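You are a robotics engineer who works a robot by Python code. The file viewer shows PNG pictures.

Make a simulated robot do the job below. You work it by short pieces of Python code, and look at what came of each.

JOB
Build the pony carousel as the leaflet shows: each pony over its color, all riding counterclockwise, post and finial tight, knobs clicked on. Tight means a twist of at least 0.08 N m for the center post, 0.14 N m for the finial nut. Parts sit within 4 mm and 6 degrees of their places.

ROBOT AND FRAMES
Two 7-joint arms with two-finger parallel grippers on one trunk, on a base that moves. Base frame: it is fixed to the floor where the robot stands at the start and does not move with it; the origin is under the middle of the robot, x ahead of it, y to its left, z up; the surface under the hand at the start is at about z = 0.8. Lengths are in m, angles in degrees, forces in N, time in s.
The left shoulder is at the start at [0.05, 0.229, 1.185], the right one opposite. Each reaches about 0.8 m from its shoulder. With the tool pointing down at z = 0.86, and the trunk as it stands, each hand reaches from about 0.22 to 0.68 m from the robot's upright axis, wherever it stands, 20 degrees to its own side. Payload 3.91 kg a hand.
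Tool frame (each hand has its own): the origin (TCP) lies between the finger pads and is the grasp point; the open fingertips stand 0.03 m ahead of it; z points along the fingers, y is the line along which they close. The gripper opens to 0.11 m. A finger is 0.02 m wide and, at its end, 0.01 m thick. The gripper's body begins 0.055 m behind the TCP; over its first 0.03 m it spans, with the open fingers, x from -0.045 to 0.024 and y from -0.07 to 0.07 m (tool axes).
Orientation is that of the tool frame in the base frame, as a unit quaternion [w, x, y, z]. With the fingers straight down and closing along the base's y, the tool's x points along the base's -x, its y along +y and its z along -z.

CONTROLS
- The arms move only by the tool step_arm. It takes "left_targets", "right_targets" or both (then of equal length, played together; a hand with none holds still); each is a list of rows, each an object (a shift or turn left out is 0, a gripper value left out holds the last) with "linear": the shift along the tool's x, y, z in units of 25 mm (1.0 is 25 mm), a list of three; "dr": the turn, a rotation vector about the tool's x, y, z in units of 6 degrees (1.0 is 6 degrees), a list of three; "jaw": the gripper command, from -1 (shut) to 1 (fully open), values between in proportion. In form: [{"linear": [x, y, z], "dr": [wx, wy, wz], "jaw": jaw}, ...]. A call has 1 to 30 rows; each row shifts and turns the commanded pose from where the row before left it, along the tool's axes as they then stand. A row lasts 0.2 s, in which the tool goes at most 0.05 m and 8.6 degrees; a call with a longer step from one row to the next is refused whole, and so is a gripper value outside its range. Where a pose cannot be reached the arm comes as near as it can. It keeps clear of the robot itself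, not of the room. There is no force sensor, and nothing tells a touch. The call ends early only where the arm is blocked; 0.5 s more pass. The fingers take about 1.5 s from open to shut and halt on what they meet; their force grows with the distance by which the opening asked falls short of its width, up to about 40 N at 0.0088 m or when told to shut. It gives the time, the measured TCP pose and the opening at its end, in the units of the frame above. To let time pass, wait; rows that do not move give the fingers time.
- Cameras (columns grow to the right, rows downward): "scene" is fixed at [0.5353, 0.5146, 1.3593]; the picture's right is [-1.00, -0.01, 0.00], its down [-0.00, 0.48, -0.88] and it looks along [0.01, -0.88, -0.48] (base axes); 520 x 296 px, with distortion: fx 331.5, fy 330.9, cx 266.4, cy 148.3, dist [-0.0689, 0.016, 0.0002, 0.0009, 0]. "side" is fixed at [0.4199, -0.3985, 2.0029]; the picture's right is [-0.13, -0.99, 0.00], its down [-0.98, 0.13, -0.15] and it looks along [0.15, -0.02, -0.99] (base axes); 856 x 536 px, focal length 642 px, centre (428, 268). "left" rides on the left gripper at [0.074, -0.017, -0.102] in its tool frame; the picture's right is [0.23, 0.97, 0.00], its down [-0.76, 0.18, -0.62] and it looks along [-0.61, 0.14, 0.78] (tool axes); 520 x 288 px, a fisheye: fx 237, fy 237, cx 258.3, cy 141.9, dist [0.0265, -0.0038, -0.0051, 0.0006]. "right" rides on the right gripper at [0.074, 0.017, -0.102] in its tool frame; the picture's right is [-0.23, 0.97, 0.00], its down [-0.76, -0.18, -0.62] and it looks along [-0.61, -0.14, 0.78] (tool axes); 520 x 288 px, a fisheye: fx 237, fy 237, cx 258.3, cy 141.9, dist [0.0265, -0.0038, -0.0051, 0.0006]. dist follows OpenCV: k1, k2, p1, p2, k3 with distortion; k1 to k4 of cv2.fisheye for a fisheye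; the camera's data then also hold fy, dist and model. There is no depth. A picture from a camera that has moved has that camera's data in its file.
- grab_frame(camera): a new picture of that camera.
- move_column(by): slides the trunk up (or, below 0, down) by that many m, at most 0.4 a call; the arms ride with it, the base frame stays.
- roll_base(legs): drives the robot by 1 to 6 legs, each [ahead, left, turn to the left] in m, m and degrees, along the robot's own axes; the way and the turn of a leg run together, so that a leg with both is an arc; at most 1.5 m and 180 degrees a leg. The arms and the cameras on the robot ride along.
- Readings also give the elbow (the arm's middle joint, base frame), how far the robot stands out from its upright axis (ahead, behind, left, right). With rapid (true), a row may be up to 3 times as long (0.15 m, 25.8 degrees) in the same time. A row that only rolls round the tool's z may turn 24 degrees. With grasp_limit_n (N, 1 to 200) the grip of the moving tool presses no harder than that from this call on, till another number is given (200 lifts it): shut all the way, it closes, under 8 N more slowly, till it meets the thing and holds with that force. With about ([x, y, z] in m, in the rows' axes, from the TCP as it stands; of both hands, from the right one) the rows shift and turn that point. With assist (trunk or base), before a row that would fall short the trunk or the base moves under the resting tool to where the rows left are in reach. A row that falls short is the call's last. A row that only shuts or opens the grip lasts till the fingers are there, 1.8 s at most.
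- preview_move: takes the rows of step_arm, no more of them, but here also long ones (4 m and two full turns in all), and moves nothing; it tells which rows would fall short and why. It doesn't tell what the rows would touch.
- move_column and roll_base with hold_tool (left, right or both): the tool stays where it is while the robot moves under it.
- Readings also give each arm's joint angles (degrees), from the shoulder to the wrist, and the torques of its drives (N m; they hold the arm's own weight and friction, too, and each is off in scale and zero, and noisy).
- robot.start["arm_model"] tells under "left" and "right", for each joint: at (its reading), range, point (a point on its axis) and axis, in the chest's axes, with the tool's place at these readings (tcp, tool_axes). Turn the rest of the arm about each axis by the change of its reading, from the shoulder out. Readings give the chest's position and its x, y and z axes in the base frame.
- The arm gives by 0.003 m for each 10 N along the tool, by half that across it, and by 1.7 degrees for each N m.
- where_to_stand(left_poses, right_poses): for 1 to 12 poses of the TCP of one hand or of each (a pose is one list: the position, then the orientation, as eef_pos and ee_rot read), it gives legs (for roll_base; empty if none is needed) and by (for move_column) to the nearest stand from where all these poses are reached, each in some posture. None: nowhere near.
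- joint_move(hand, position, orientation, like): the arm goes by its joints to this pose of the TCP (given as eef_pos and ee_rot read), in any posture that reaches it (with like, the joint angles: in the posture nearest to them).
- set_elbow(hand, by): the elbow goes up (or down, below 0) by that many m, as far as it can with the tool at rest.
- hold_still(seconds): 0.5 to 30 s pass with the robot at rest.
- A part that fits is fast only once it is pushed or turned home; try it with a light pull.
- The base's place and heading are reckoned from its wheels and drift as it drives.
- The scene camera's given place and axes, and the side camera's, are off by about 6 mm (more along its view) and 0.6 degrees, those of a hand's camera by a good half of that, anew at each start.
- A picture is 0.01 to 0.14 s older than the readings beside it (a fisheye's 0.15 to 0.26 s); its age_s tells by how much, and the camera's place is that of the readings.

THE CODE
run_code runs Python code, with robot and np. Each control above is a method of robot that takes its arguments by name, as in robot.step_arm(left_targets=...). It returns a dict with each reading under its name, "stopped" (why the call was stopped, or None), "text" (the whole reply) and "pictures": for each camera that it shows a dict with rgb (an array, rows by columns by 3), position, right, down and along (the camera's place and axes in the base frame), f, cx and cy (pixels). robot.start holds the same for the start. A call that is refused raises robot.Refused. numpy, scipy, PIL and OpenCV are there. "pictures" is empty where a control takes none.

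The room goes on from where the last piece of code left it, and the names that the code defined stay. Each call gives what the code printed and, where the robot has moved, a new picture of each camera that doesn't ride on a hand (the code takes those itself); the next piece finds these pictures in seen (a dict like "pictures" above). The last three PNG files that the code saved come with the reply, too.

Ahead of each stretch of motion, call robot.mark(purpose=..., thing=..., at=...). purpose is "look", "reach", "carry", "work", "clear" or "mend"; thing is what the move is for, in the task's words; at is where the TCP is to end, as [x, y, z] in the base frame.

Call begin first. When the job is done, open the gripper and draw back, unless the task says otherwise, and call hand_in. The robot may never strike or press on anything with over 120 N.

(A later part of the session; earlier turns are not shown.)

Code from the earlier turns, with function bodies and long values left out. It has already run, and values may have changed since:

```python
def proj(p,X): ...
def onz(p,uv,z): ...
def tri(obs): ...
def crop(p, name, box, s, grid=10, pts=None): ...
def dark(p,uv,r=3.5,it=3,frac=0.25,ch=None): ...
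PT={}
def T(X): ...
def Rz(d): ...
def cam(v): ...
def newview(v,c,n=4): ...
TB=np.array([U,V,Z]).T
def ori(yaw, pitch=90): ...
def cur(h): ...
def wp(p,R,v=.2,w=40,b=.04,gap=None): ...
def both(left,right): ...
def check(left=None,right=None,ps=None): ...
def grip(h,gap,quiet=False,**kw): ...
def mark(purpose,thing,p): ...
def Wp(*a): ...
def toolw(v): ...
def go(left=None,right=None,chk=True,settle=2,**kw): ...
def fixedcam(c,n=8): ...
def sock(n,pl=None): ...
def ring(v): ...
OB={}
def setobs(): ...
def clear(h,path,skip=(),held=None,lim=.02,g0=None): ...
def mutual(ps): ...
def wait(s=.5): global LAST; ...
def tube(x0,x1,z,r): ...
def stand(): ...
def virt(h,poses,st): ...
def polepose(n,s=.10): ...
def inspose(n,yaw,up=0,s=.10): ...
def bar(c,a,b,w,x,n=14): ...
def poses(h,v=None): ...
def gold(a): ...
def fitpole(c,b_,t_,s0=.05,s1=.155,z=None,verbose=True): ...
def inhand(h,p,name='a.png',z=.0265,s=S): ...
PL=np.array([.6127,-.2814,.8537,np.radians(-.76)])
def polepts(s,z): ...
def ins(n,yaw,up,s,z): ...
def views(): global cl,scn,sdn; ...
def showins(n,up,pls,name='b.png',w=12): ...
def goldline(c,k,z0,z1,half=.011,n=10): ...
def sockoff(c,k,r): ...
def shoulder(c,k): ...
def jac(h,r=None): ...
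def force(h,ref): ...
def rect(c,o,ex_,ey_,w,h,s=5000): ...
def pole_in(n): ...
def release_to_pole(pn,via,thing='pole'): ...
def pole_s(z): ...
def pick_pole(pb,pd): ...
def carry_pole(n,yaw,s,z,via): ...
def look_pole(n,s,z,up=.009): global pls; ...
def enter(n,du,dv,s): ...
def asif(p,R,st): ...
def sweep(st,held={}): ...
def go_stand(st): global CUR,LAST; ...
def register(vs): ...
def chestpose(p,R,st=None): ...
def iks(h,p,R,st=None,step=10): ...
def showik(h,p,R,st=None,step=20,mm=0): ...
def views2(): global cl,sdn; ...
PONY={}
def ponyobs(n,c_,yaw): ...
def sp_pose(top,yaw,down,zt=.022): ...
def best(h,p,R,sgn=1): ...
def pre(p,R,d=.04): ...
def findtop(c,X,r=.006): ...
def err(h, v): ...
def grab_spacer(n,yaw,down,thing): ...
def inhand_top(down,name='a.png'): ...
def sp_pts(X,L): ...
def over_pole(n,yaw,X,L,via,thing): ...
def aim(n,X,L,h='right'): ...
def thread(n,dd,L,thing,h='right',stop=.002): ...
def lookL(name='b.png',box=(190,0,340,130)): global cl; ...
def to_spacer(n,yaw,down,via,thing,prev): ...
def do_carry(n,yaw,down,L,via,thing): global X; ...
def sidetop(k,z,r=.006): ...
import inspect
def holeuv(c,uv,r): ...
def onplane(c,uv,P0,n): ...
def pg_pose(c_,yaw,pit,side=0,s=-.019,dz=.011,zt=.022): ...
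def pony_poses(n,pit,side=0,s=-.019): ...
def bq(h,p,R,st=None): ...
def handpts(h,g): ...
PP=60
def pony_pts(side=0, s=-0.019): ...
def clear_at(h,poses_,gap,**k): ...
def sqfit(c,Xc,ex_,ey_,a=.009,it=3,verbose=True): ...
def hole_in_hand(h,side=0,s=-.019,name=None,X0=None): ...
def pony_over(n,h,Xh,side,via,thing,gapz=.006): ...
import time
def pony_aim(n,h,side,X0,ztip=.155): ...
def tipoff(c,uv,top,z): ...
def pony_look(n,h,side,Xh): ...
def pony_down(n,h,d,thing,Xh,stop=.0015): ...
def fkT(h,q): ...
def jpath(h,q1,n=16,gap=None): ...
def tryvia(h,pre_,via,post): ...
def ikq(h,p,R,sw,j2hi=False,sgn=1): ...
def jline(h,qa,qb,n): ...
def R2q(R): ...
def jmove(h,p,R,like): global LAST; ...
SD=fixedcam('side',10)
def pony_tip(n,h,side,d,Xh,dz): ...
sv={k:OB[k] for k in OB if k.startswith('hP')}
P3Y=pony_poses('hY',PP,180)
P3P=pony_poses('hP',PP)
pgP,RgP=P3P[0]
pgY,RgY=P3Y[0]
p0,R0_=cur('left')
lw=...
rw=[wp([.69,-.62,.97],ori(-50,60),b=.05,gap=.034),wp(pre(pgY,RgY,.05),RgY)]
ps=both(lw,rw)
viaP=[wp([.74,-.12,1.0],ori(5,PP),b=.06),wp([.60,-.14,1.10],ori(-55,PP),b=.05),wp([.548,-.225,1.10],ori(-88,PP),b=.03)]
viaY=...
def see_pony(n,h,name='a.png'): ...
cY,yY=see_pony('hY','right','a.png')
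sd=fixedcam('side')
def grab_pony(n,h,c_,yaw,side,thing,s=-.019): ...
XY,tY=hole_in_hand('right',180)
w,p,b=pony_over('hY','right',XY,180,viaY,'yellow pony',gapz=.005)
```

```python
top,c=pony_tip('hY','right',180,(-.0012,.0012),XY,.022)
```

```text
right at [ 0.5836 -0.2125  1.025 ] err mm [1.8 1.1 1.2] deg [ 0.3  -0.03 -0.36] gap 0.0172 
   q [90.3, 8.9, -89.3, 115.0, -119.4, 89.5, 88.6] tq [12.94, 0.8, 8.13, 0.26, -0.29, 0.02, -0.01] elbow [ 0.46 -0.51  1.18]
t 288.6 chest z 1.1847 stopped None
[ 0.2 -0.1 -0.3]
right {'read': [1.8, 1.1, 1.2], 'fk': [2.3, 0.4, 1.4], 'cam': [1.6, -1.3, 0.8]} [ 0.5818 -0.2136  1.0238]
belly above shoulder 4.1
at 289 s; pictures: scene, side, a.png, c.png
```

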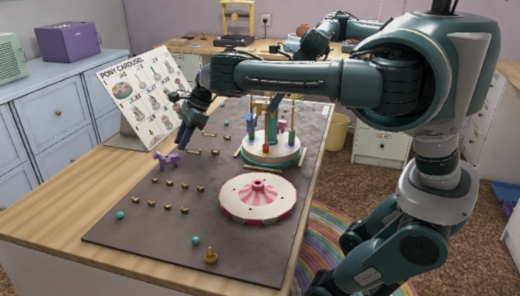

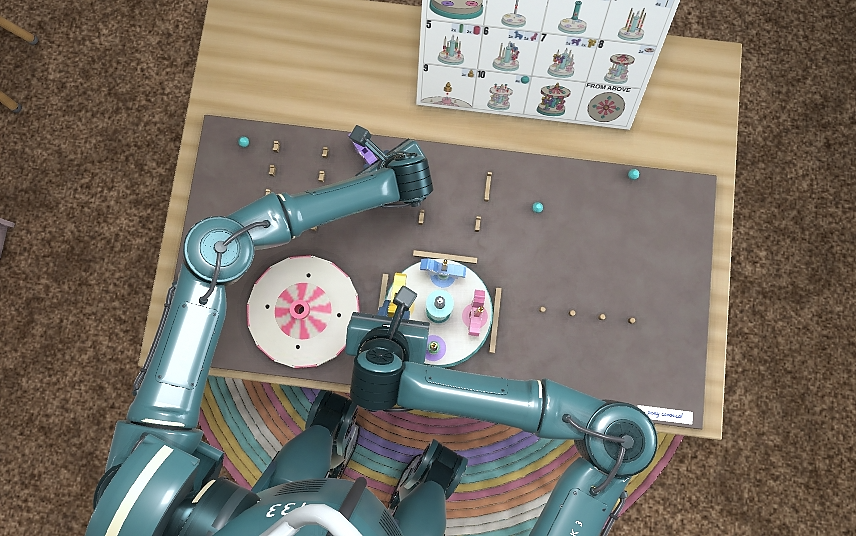

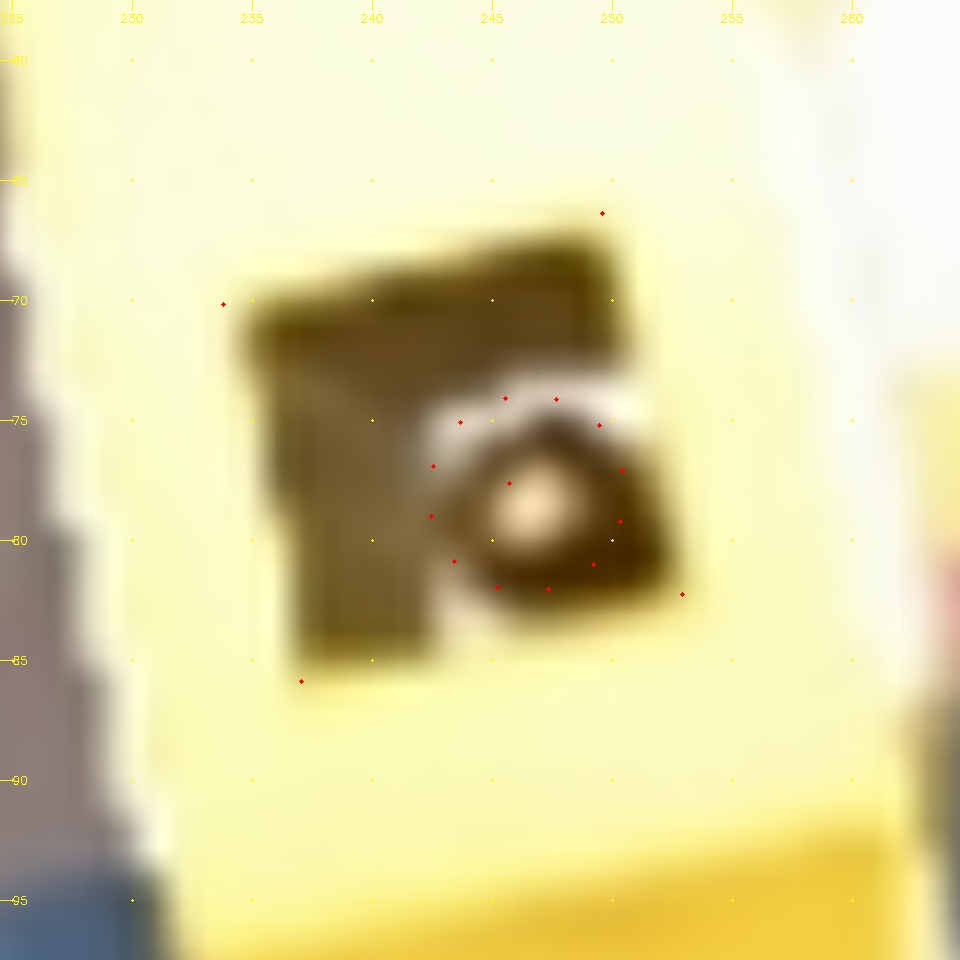

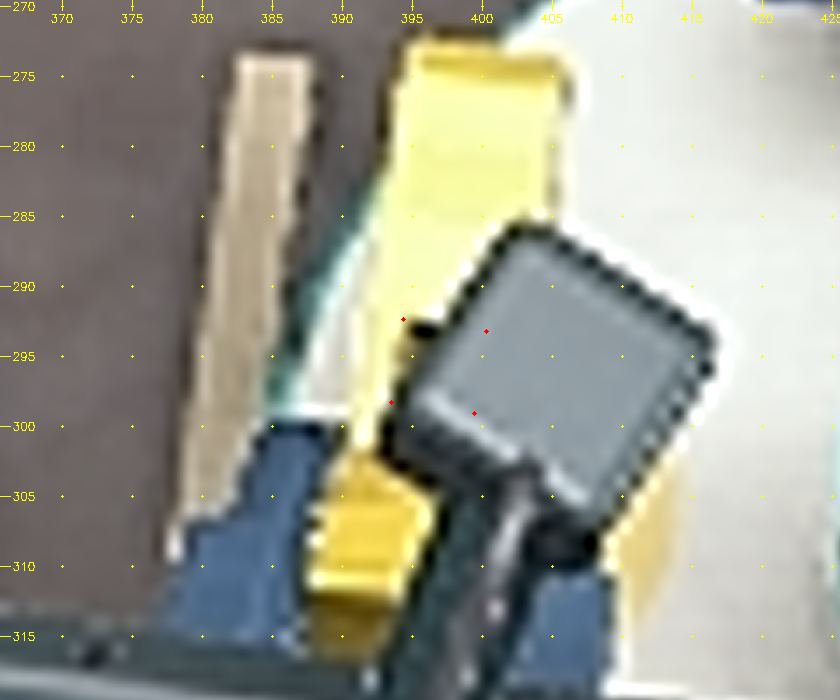

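```python
ok=pony_down('hY','right',(-.0005,-.0003),'yellow pony',XY,stop=.0002)
newview('Pq','right',3); crop(cam('Pq'),'a.png',(120,0,500,240),3,20)
sc=fixedcam('scene'); crop(sc,'b.png',(225,70,325,180),9,10)
```

```text
right {'read': [2.1, 0.7, 0.2], 'fk': [3.1, 0.9, 0.8]} [ 0.5813 -0.2139  1.0138]
F [ 0.  -0.3  0.1]
12 rows: every row is in reach
right at [ 0.5833 -0.2124  0.9124] err mm [2.  1.5 0.7] deg [ 0.27 -0.03 -0.25] gap 0.0172 
   q [79.9, 8.2, -101.9, 111.3, -134.6, 81.2, 92.5] tq [13.46, -0.92, 7.93, 1.26, -0.25, -0.02, 0.04] elbow [ 0.45 -0.5   1.13]
t 292.5 chest z 1.1844 stopped None
F [ 2.  -0.5 -2.5]
right {'read': [2.0, 1.5, 0.7], 'fk': [2.4, 0.9, 0.2]} [ 0.5813 -0.2139  0.9117]
at 293 s; pictures: scene, side, a.png, b.png
```

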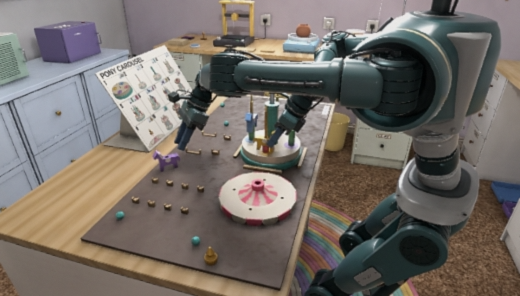

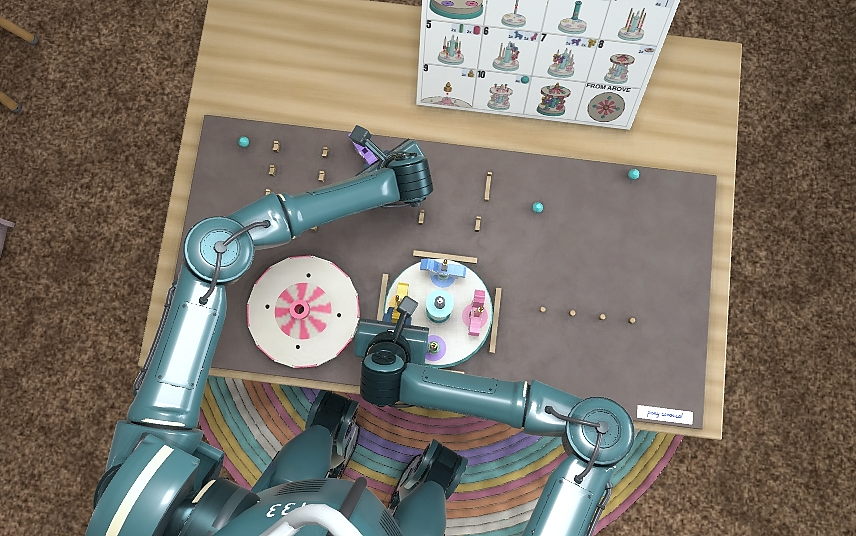

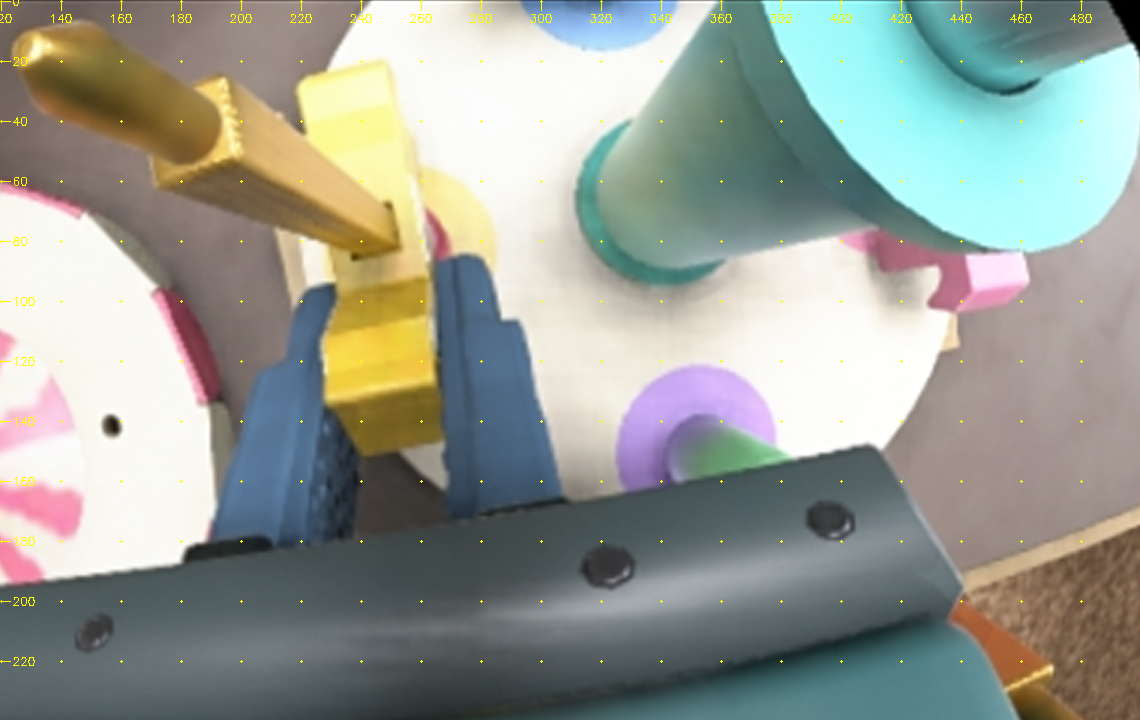

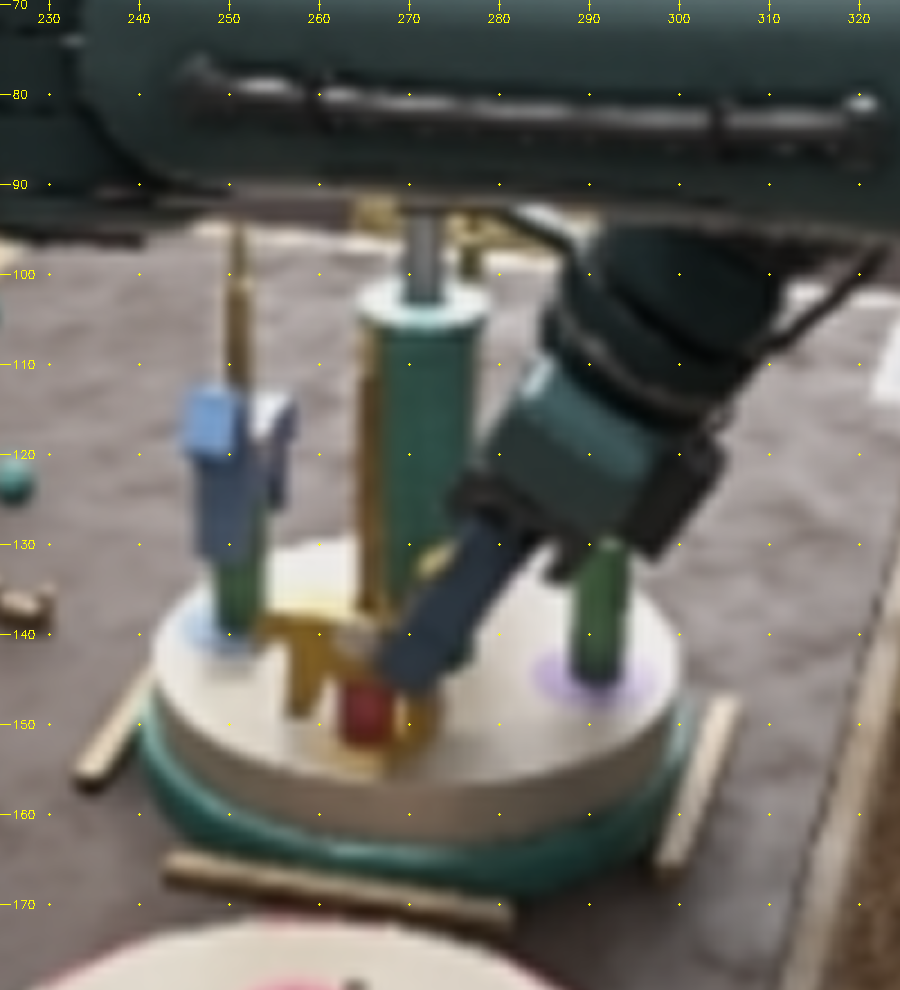

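```python
ponyobs('hY',sock('sY')+[0,0,.0505],179.2)
Rst=ori(45,30); dg=Rz(45)@[1,0,0]
tipst=PL[:3]-dg*.078; print(tipst)
pwait=tipst+[0,0,.0105*np.cos(np.radians(30))]-Rst[:,2]*.03-dg*.07+[0,0,.015]
p0,R0_=cur('right')
rw=[wp(pre(p0,R0_,.09),R0_,v=.12,b=.025,gap=.032),wp([.55,-.225,1.085],ori(0,60),b=.035),wp([.585,-.37,1.10],ori(18,56),b=.05),wp([.555,-.445,.98],ori(40,42),b=.05,gap=0),wp(pwait,Rst)]
ps=both(None,rw); clear('right',ps['right'],g0=.032); check(ps=ps); mutual(ps)
pst=tipst+[0,0,.0105*np.cos(np.radians(30))]-Rst[:,2]*.03
sv={k:OB[k] for k in OB if k.startswith('hP')}; ponyobs('hP',sock('sP')+[0,0,.08],-90.8); OB['can2']=(PL[0],PL[1],.103,.97,.996)
clear_at('right',[(pwait,Rst),(pst+[0,0,.01],Rst),(pst,Rst)],0); OB.update(sv); OB.pop('can2')
tryvia('right',ps['right'][::-1][::2][::-1],[],[(pst,Rst)])
```

```text
[ 0.55754567 -0.33655433  0.8537    ]
right clearances: {'finger-sleeve': (20, 0), 'finger-polesY': (12, 0), 'finger-spY': (14, 0), 'finger-hY0': (4, 1), 'finger-hY1': (4, 1), 'finger-hY2': (4, 0), 'finger-hY3': (13, 0), 'body-sleeve': (19, 0), 'body-polesP': (5, 0)}
19 rows: every row is in reach
hands apart 113 at row 0
right clearances: {'finger-base': (0, 15), 'finger-hP0': (7, 7), 'finger-hK4': (9, 7), 'finger-hP1': (17, 7)}
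11 every row is in reach
at 293 s; pictures: scene, side
```

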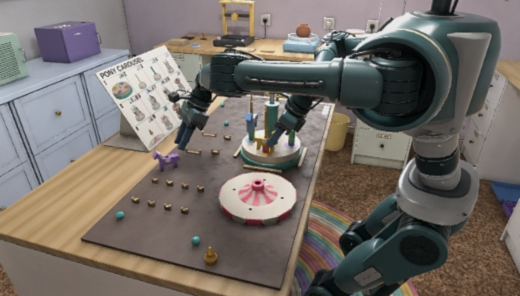

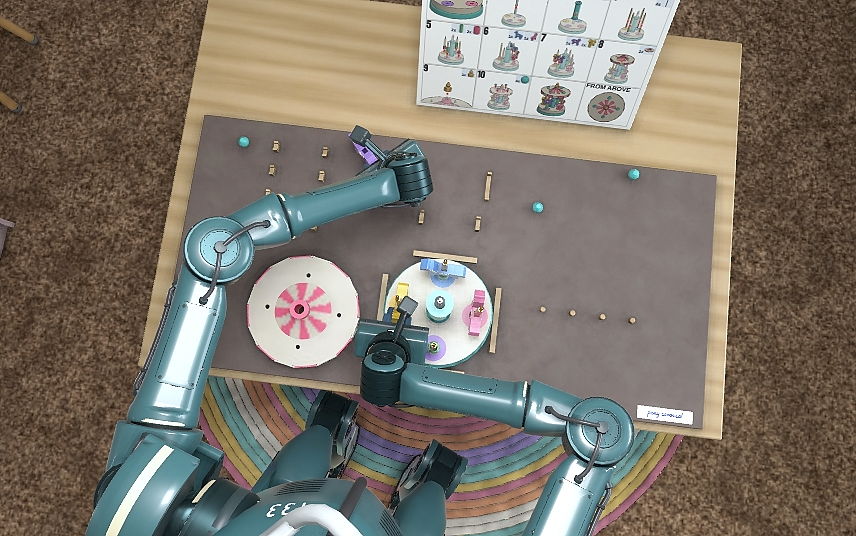

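```python
mark('clear','yellow pony',pwait); grip('right',.032,quiet=True); go(right=rw,chk=False,settle=0)
cP,yP=see_pony('hP','left','b.png')
grab_pony('hP','left',cP,44.0,0,'purple pony'); time.sleep(.3)
XP,tP=hole_in_hand('left')
viaP=[wp([.74,-.12,1.0],ori(5,PP),b=.06),wp([.61,-.14,1.10],ori(-55,PP),b=.05),wp([.548,-.228,1.10],ori(-88,PP),b=.03)]
w,p,b=pony_over('hP','left',XP,0,viaP,'purple pony',gapz=.005)
assert check(left=w) and all(d>.003 for k,(d,i) in b.items() if i>0)
mark('carry','purple pony',p); go(left=w,chk=False)
src=inspect.getsource(pony_aim).replace("Xh,t=hole_in_hand(h,side,X0=X0);","Xh=X0;"); exec(src)
XP_,dd,top,c=pony_aim('hP','left',0,XP)
```

```text
right at [ 0.4912 -0.4067  0.8925] err mm [ 1.6 -2.3 -0.3] deg [ 0.15 -0.25 -0.25] gap 0.0002 
   q [51.7, 72.9, -92.3, 125.4, -98.8, 6.7, -26.5] tq [7.44, 4.41, 6.25, 3.13, 0.04, -0.7, 0.06] elbow [ 0.16 -0.69  1.11]
t 297.3 chest z 1.1869 stopped None
hole d mm [ 0.22 -0.23] turn 1.9 sides [9.25 9.3 ] cost 13.2
hP [ 0.8936 -0.1088  0.8502] moved [-0.5  1.2  0. ] yaw 45.4
left {'read': [1.7, -1.0, -0.3], 'fk': [2.4, -0.3, -0.5], 'cam': [1.5, -1.0, -0.8]} [ 0.8541 -0.1479  0.9016]
left at [ 0.8724 -0.1306  0.859 ] err mm [ 1.4 -1.6  0.5] deg [ 0.12 -0.19  0.15] gap 0.0173 
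   q [82.2, 15.3, -111.8, 50.4, -111.6, 73.7, 108.2] tq [15.68, 0.0, 4.23, -1.51, -0.49, 0.07, 0.04] elbow [0.62 0.01 1.14]
t 299.9 chest z 1.1868 stopped None
hole d mm [ 0.3  -0.15] turn 0.8 sides [9.17 9.27] cost 8.6
hole in hand (along, left) mm [1.  0.4 0. ]
left clearances: {'held-mat': (2, 0), 'held-polesP': (4, 24), 'finger-polesP': (15, 24)}
hands apart 172 at row 24
25 rows: every row is in reach
left at [ 0.5483 -0.2509  1.0468] err mm [ 1.4 -1.4  1. ] deg [ 0.16 -0.16 -0.05] gap 0.0173 
   q [105.4, 38.1, -101.4, 126.6, -90.3, 52.8, 18.1] tq [9.46, -0.37, 5.84, -1.09, -0.2, -0.69, 0.08] elbow [0.6  0.14 1.25]
t 305.4 chest z 1.1881 stopped None
plat [ 0.614  -0.2805  0.8558] turn -0.68 d mm [1.3 0.9 2.1] sd [0.4 0.4 1.1] ['sY', 'sK'] cost 0.3
left {'read': [1.4, -1.4, 1.0], 'fk': [1.3, -1.0, 0.0], 'cam': [1.5, -1.0, 0.5]} [ 0.5468 -0.2495  1.0458]
pole minus hole [-0.1  2. ] belly above tip 3.6
at 305 s; pictures: scene, side, a.png, b.png, c.png
```

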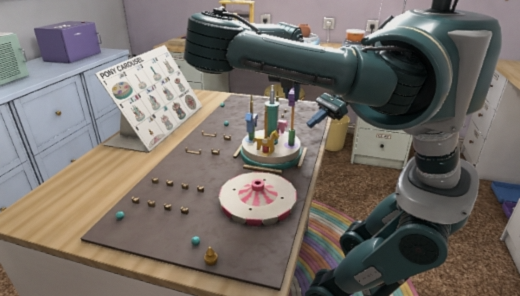

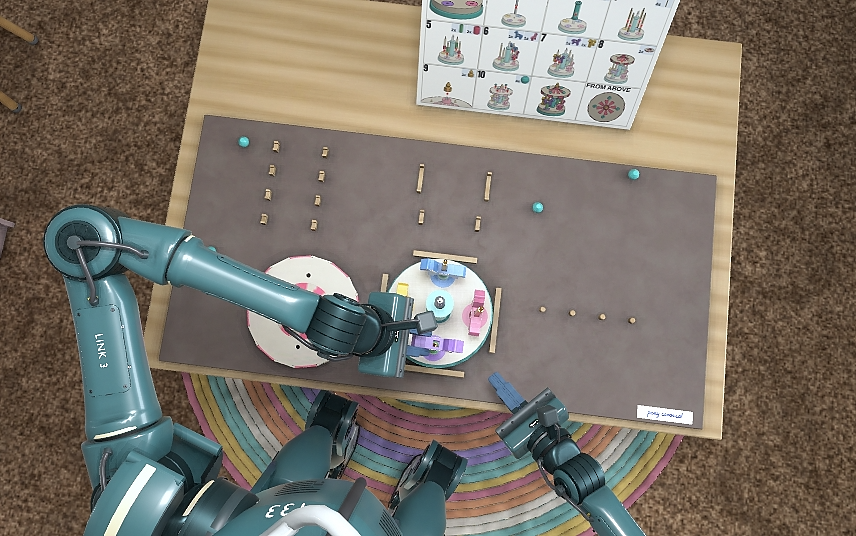

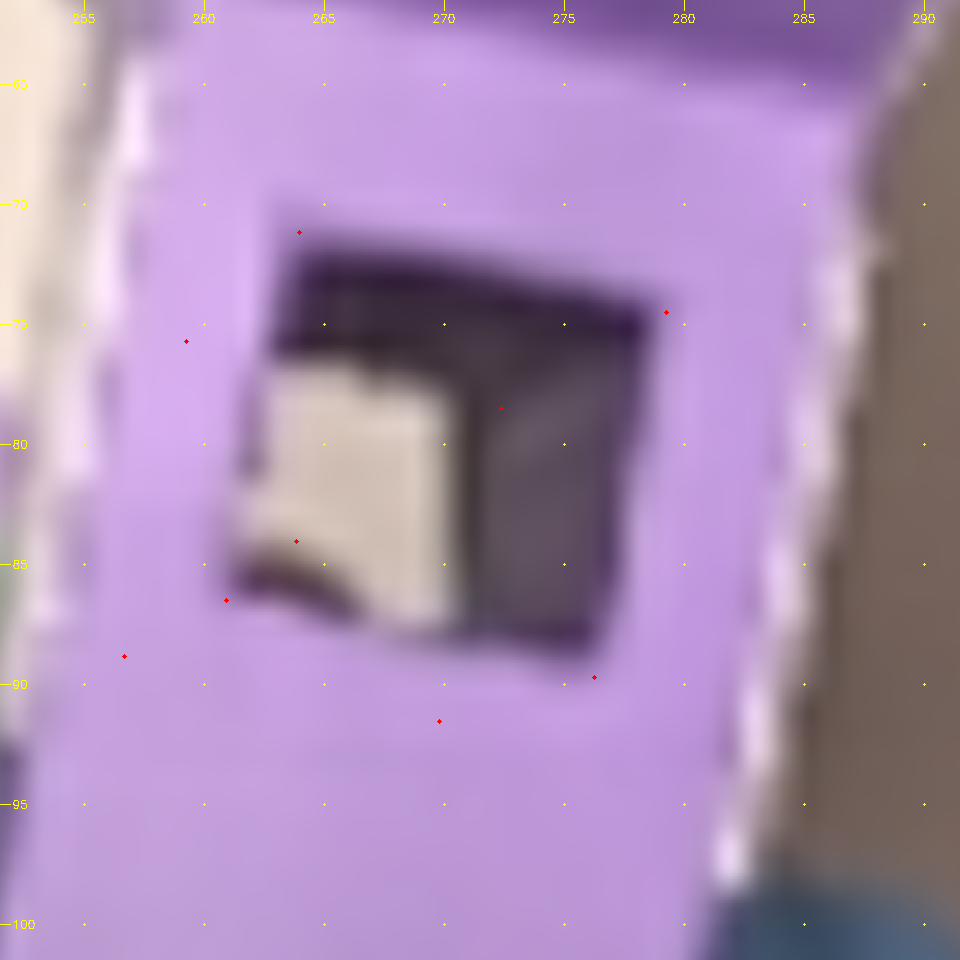

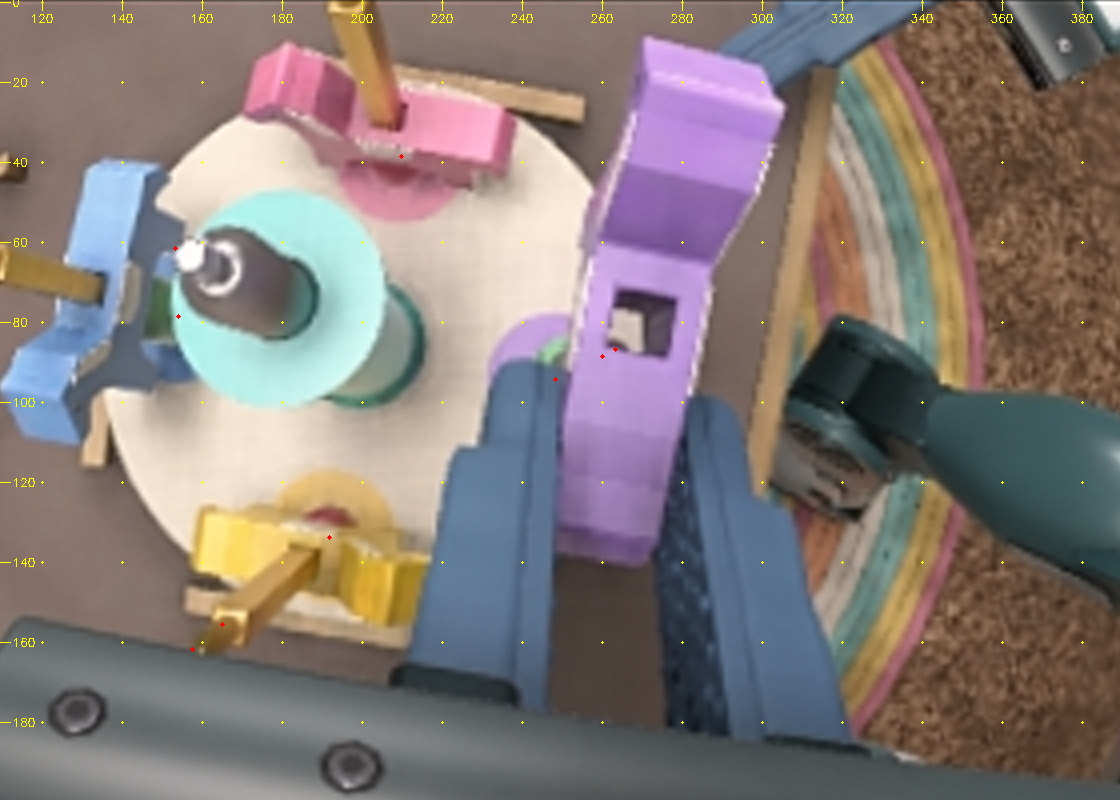

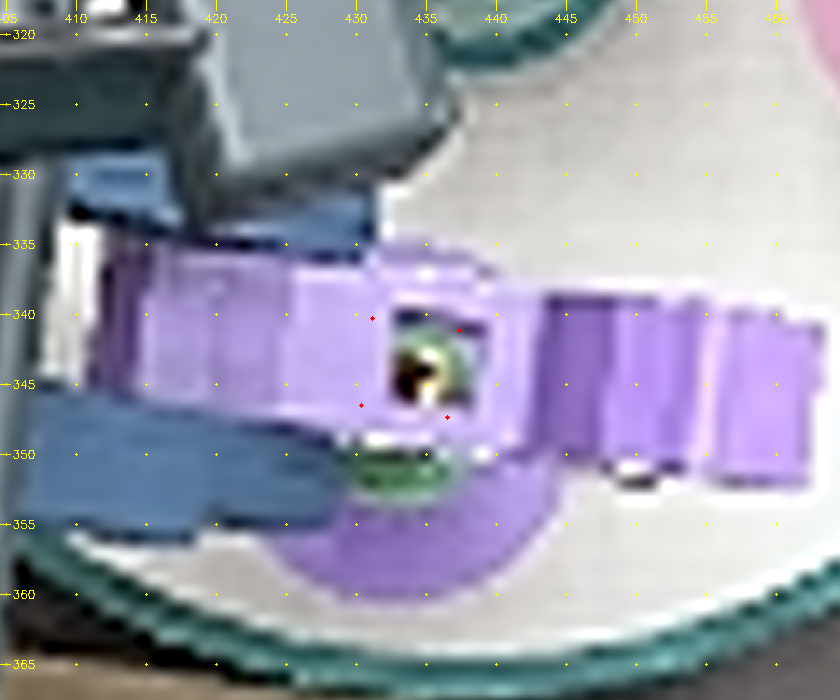

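```python
top,c=pony_tip('hP','left',0,(-.0003,.0023),XP,.022)
```

```text
left at [ 0.547  -0.2465  1.0248] err mm [0.5 0.7 1. ] deg [ 0.16 -0.16 -0.05] gap 0.0173 
   q [102.9, 38.6, -103.4, 127.5, -94.7, 51.2, 19.2] tq [10.51, 0.11, 6.52, -0.72, -0.07, -0.6, 0.05] elbow [0.61 0.14 1.24]
t 306.7 chest z 1.1881 stopped None
[ 0.6 -2.9 -3.8]
left {'read': [0.5, 0.7, 1.0], 'fk': [0.7, 0.8, 0.0], 'cam': [-0.2, 0.7, 0.2]} [ 0.5465 -0.2472  1.0238]
belly above shoulder 3.7
at 307 s; pictures: scene, side, a.png, c.png
```

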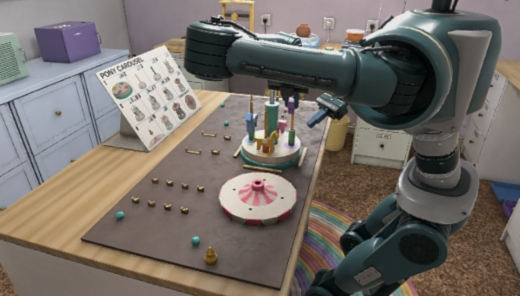

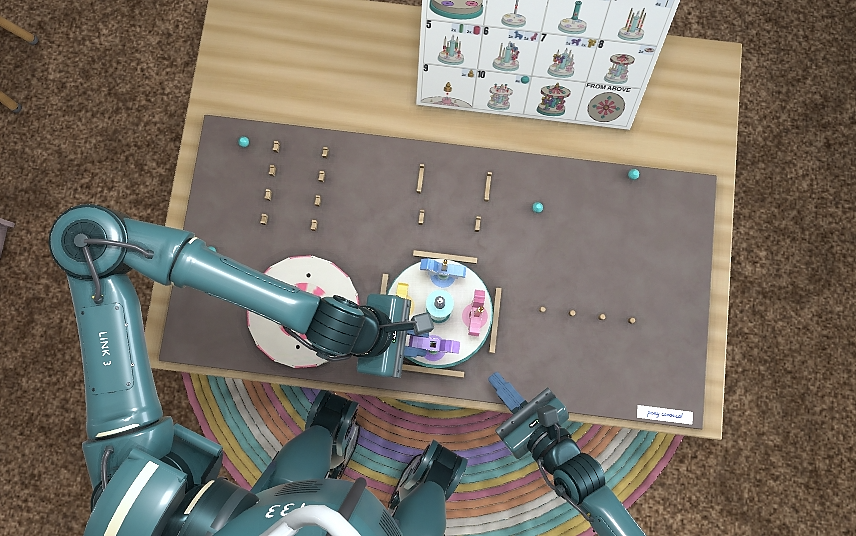

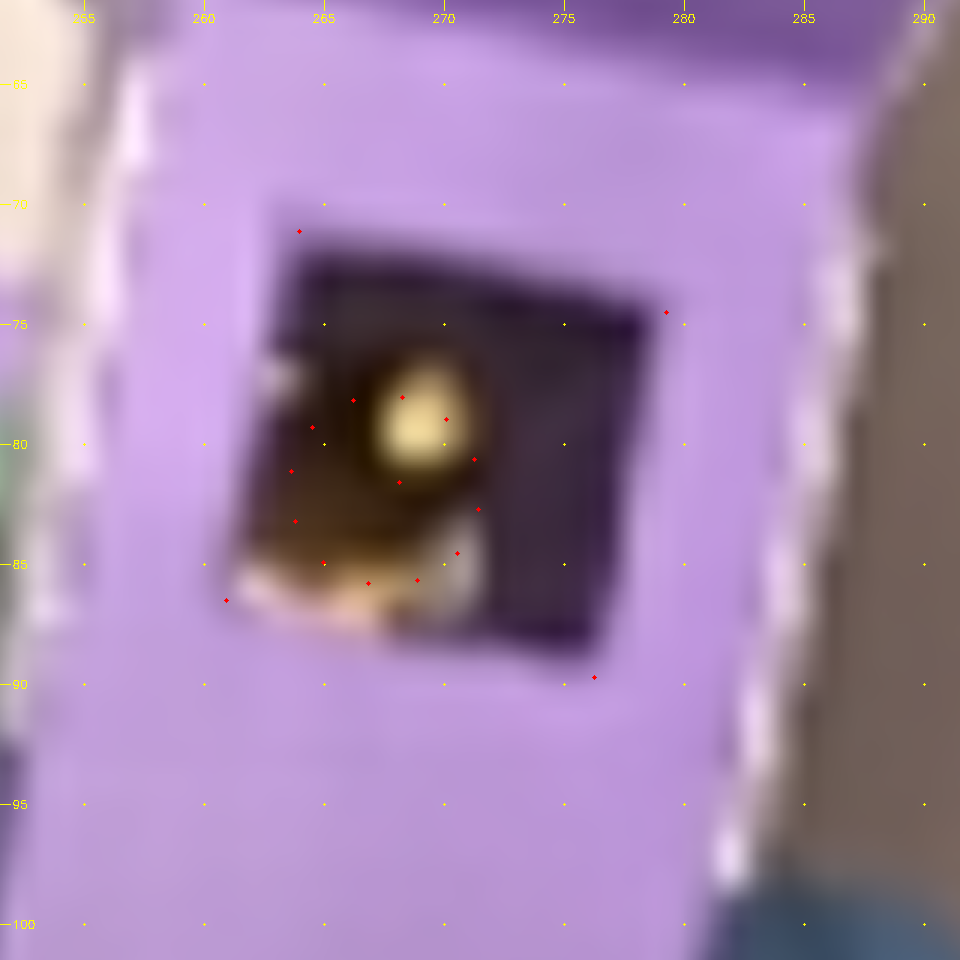

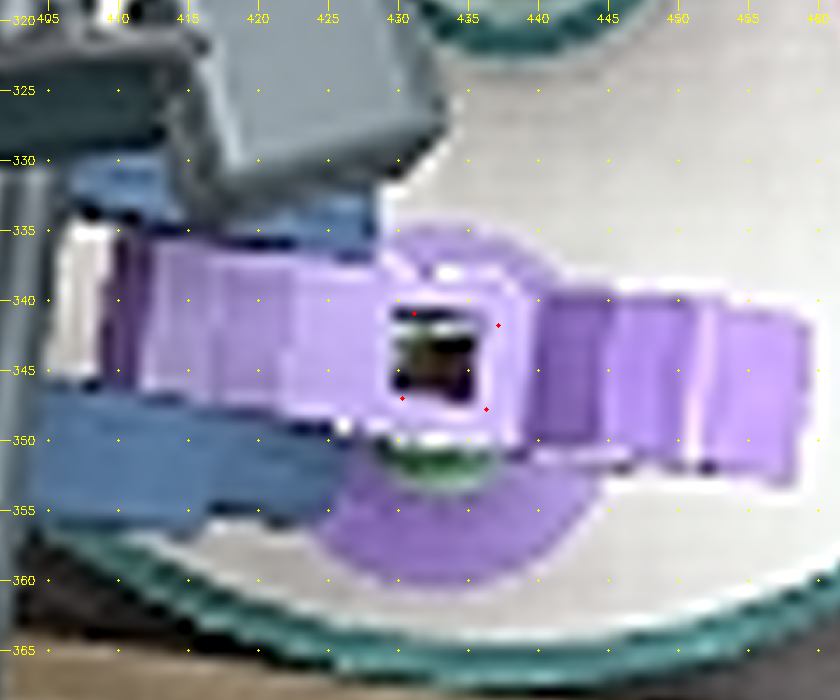

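```python
ok=pony_down('hP','left',(-.0002,-.0012),'purple pony',XP,stop=.0004)
newview('Pq','left',3); crop(cam('Pq'),'a.png',(20,0,400,240),3,20)
sc=fixedcam('scene'); crop(sc,'b.png',(215,160,305,235),11,10)
newview('Rw','right',4); crop(cam('Rw'),'c.png',(60,0,420,200),3.3,20)
```

```text
left {'read': [0.8, 1.3, -0.7], 'fk': [1.6, 1.0, -0.1]} [ 0.5463 -0.2484  1.0138]
F [-0.1  1.8  2.3]
10 rows: every row is in reach
left at [ 0.5476 -0.2483  0.9429] err mm [1.3 0.1 1.5] deg [ 0.16 -0.12  0.1 ] gap 0.0173 
   q [93.6, 36.4, -110.1, 125.1, -110.1, 45.6, 23.4] tq [10.05, 0.46, 6.14, 0.3, -0.12, -0.67, -0.01] elbow [0.62 0.13 1.19]
t 310.5 chest z 1.1849 stopped None
F [ 0.8 -0.2 -0.3]
left {'read': [1.3, 0.1, 1.5], 'fk': [0.2, 1.5, 1.2]} [ 0.5463 -0.2484  0.9414]
at 311 s; pictures: scene, side, a.png, b.png, c.png
```

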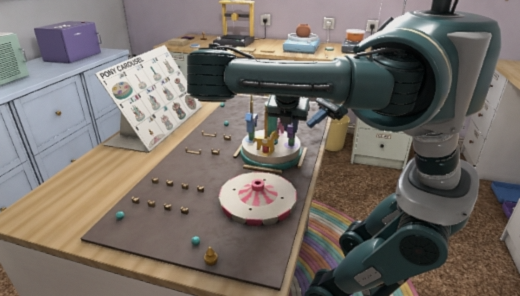

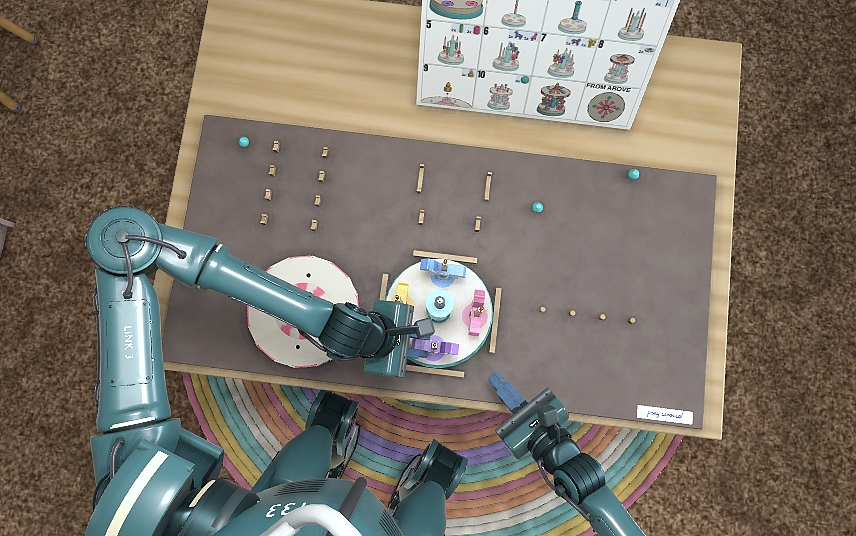

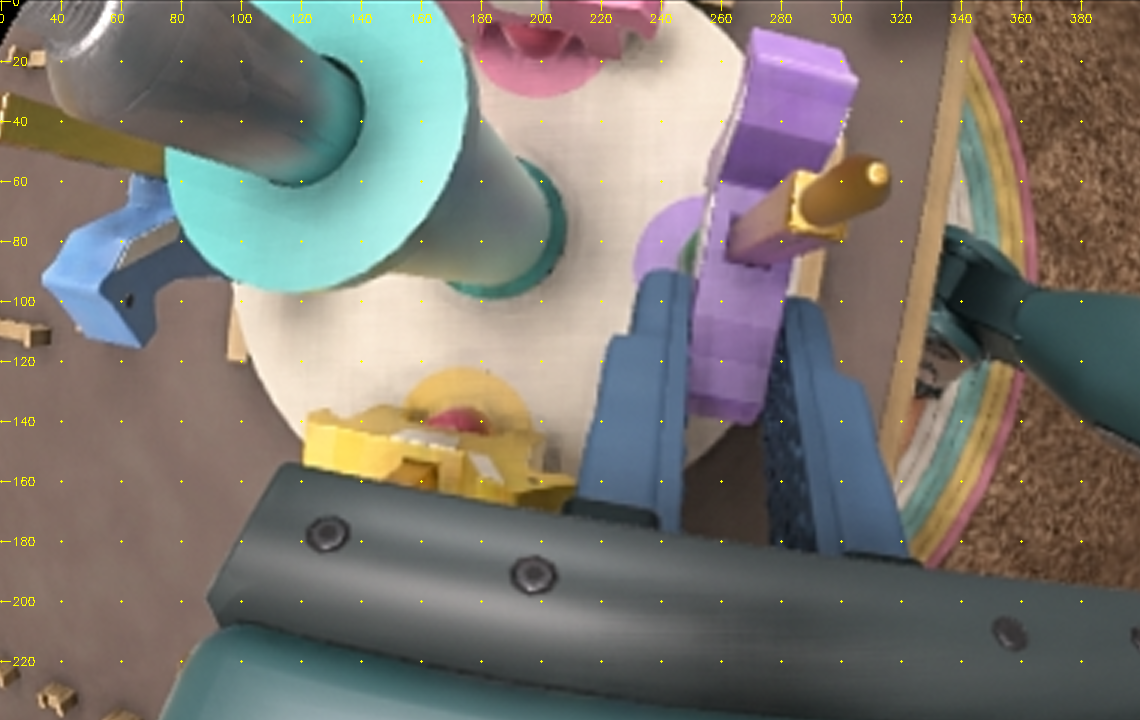

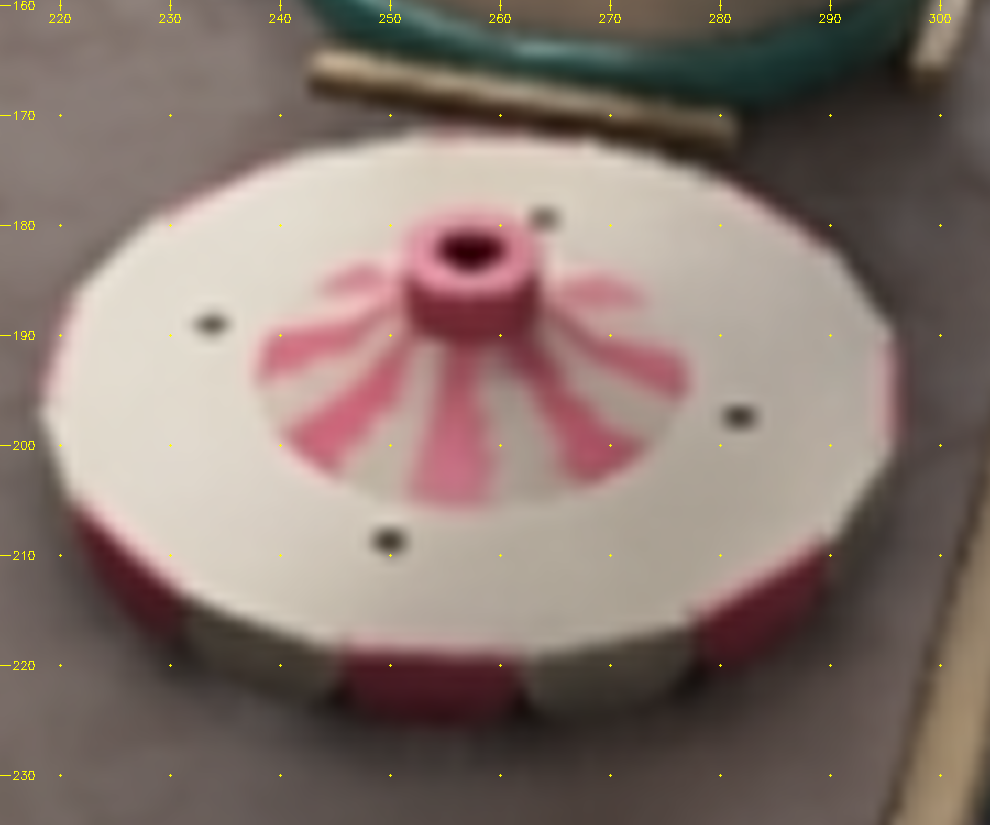

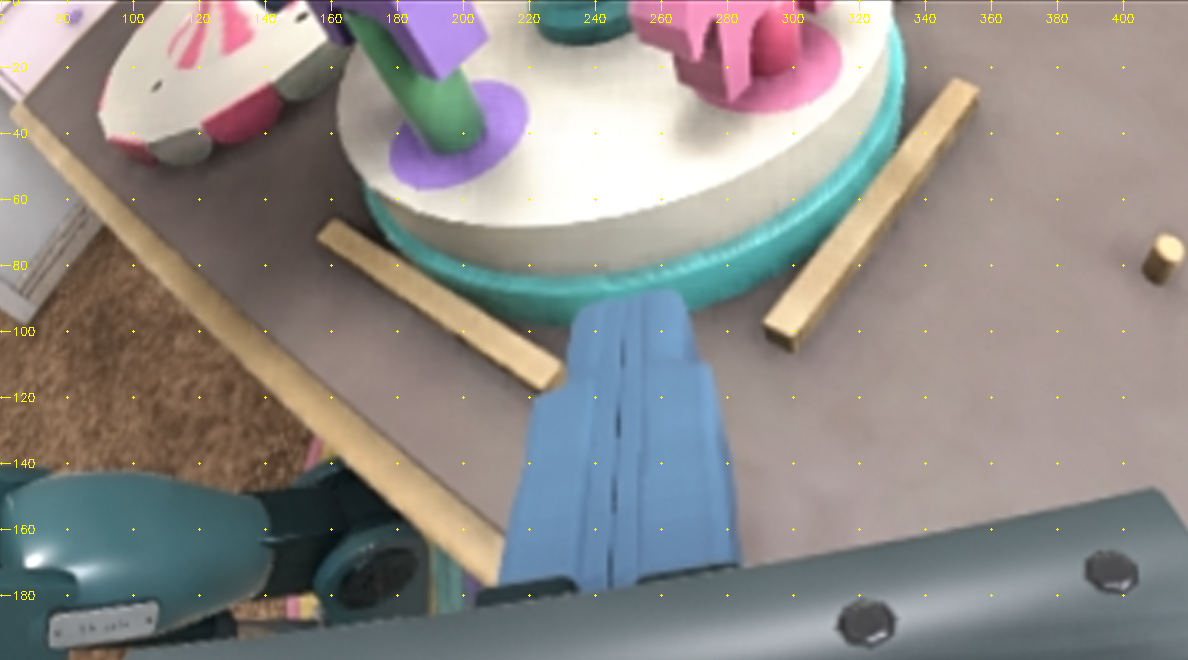

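```python
ponyobs('hP',sock('sP')+[0,0,.08],-90.8)
print({k:T(PT[k]).round(4) for k in PT if k[0]=='c'})
sc=fixedcam('scene',10)
us={'hub':((298.7,308.6),(257.2,182.3),4.5,2.5),'cF':((308,275),(233.7,189),2,1.5),'cL':((267,306),(250,208.7),2,1.5),'cN':((297.5,347),(281.7,197.4),2,1.5),'cR':((339,315),(264,179.3),2,1.5)}
CN={}
for k,(a,b_,r1,r2) in us.items():
    ua=dark(SD,a,r=r1+1.5); ub=dark(sc,b_,r=r2+.8); X_,e=tri([(SD,ua),(sc,ub)]); CN[k]=T(X_); print(k,ua.round(1),ub.round(1),CN[k].round(4),e)
cc=np.mean([CN[k] for k in('cF','cL','cN','cR')],0); print(cc,[ (round(np.linalg.norm((CN[k]-cc)[:2])*1e3,1),round(np.degrees(np.arctan2(*(CN[k]-cc)[1::-1])),2)) for k in('cF','cL','cN','cR')])
hb=CN['hub']; pts=[hb+[.016*np.cos(a),.016*np.sin(a),z] for a in np.linspace(0,6.283,16,endpoint=False) for z in(0,-.014)]
crop(sc,'a.png',(240,170,275,200),28,5,pts=proj(sc,Wp(*pts)))
crop(SD,'b.png',(240,250,365,372),8,10,pts=proj(SD,Wp(*pts[::2])))
```

```text
{'cF': array([ 0.6515, -0.0373,  0.8297]), 'cL': array([0.5853, 0.0285, 0.8302]), 'cN': array([ 0.52  , -0.0373,  0.8297]), 'cR': array([ 0.5861, -0.1029,  0.8295])}
hub [299.1 308.7] [257.3 182.4] [ 0.5857 -0.0376  0.8645] [array([0.  , 0.03]), array([-0.02, -0.  ])]
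cF [308.1 274.9] [233.8 189.1] [ 0.6515 -0.0371  0.83  ] [array([0.  , 0.02]), array([-0.02, -0.  ])]
cL [266.9 306.2] [250.  208.7] [0.5853 0.0286 0.8301] [array([0.  , 0.02]), array([-0.01, -0.  ])]
cN [297.3 346.4] [281.8 197.4] [ 0.52   -0.0374  0.8295] [array([0.  , 0.11]), array([-0.08, -0.01])]
cR [338.6 314.6] [263.9 179.6] [ 0.5862 -0.103   0.8293] [array([-0.  , -0.07]), array([0.04, 0.01])]
[ 0.58576263 -0.03725639  0.82972368] [(np.float64(65.8), np.float64(0.11)), (np.float64(65.8), np.float64(90.37)), (np.float64(65.8), np.float64(-179.84)), (np.float64(65.8), np.float64(-89.6))]
at 311 s; pictures: a.png, b.png
```

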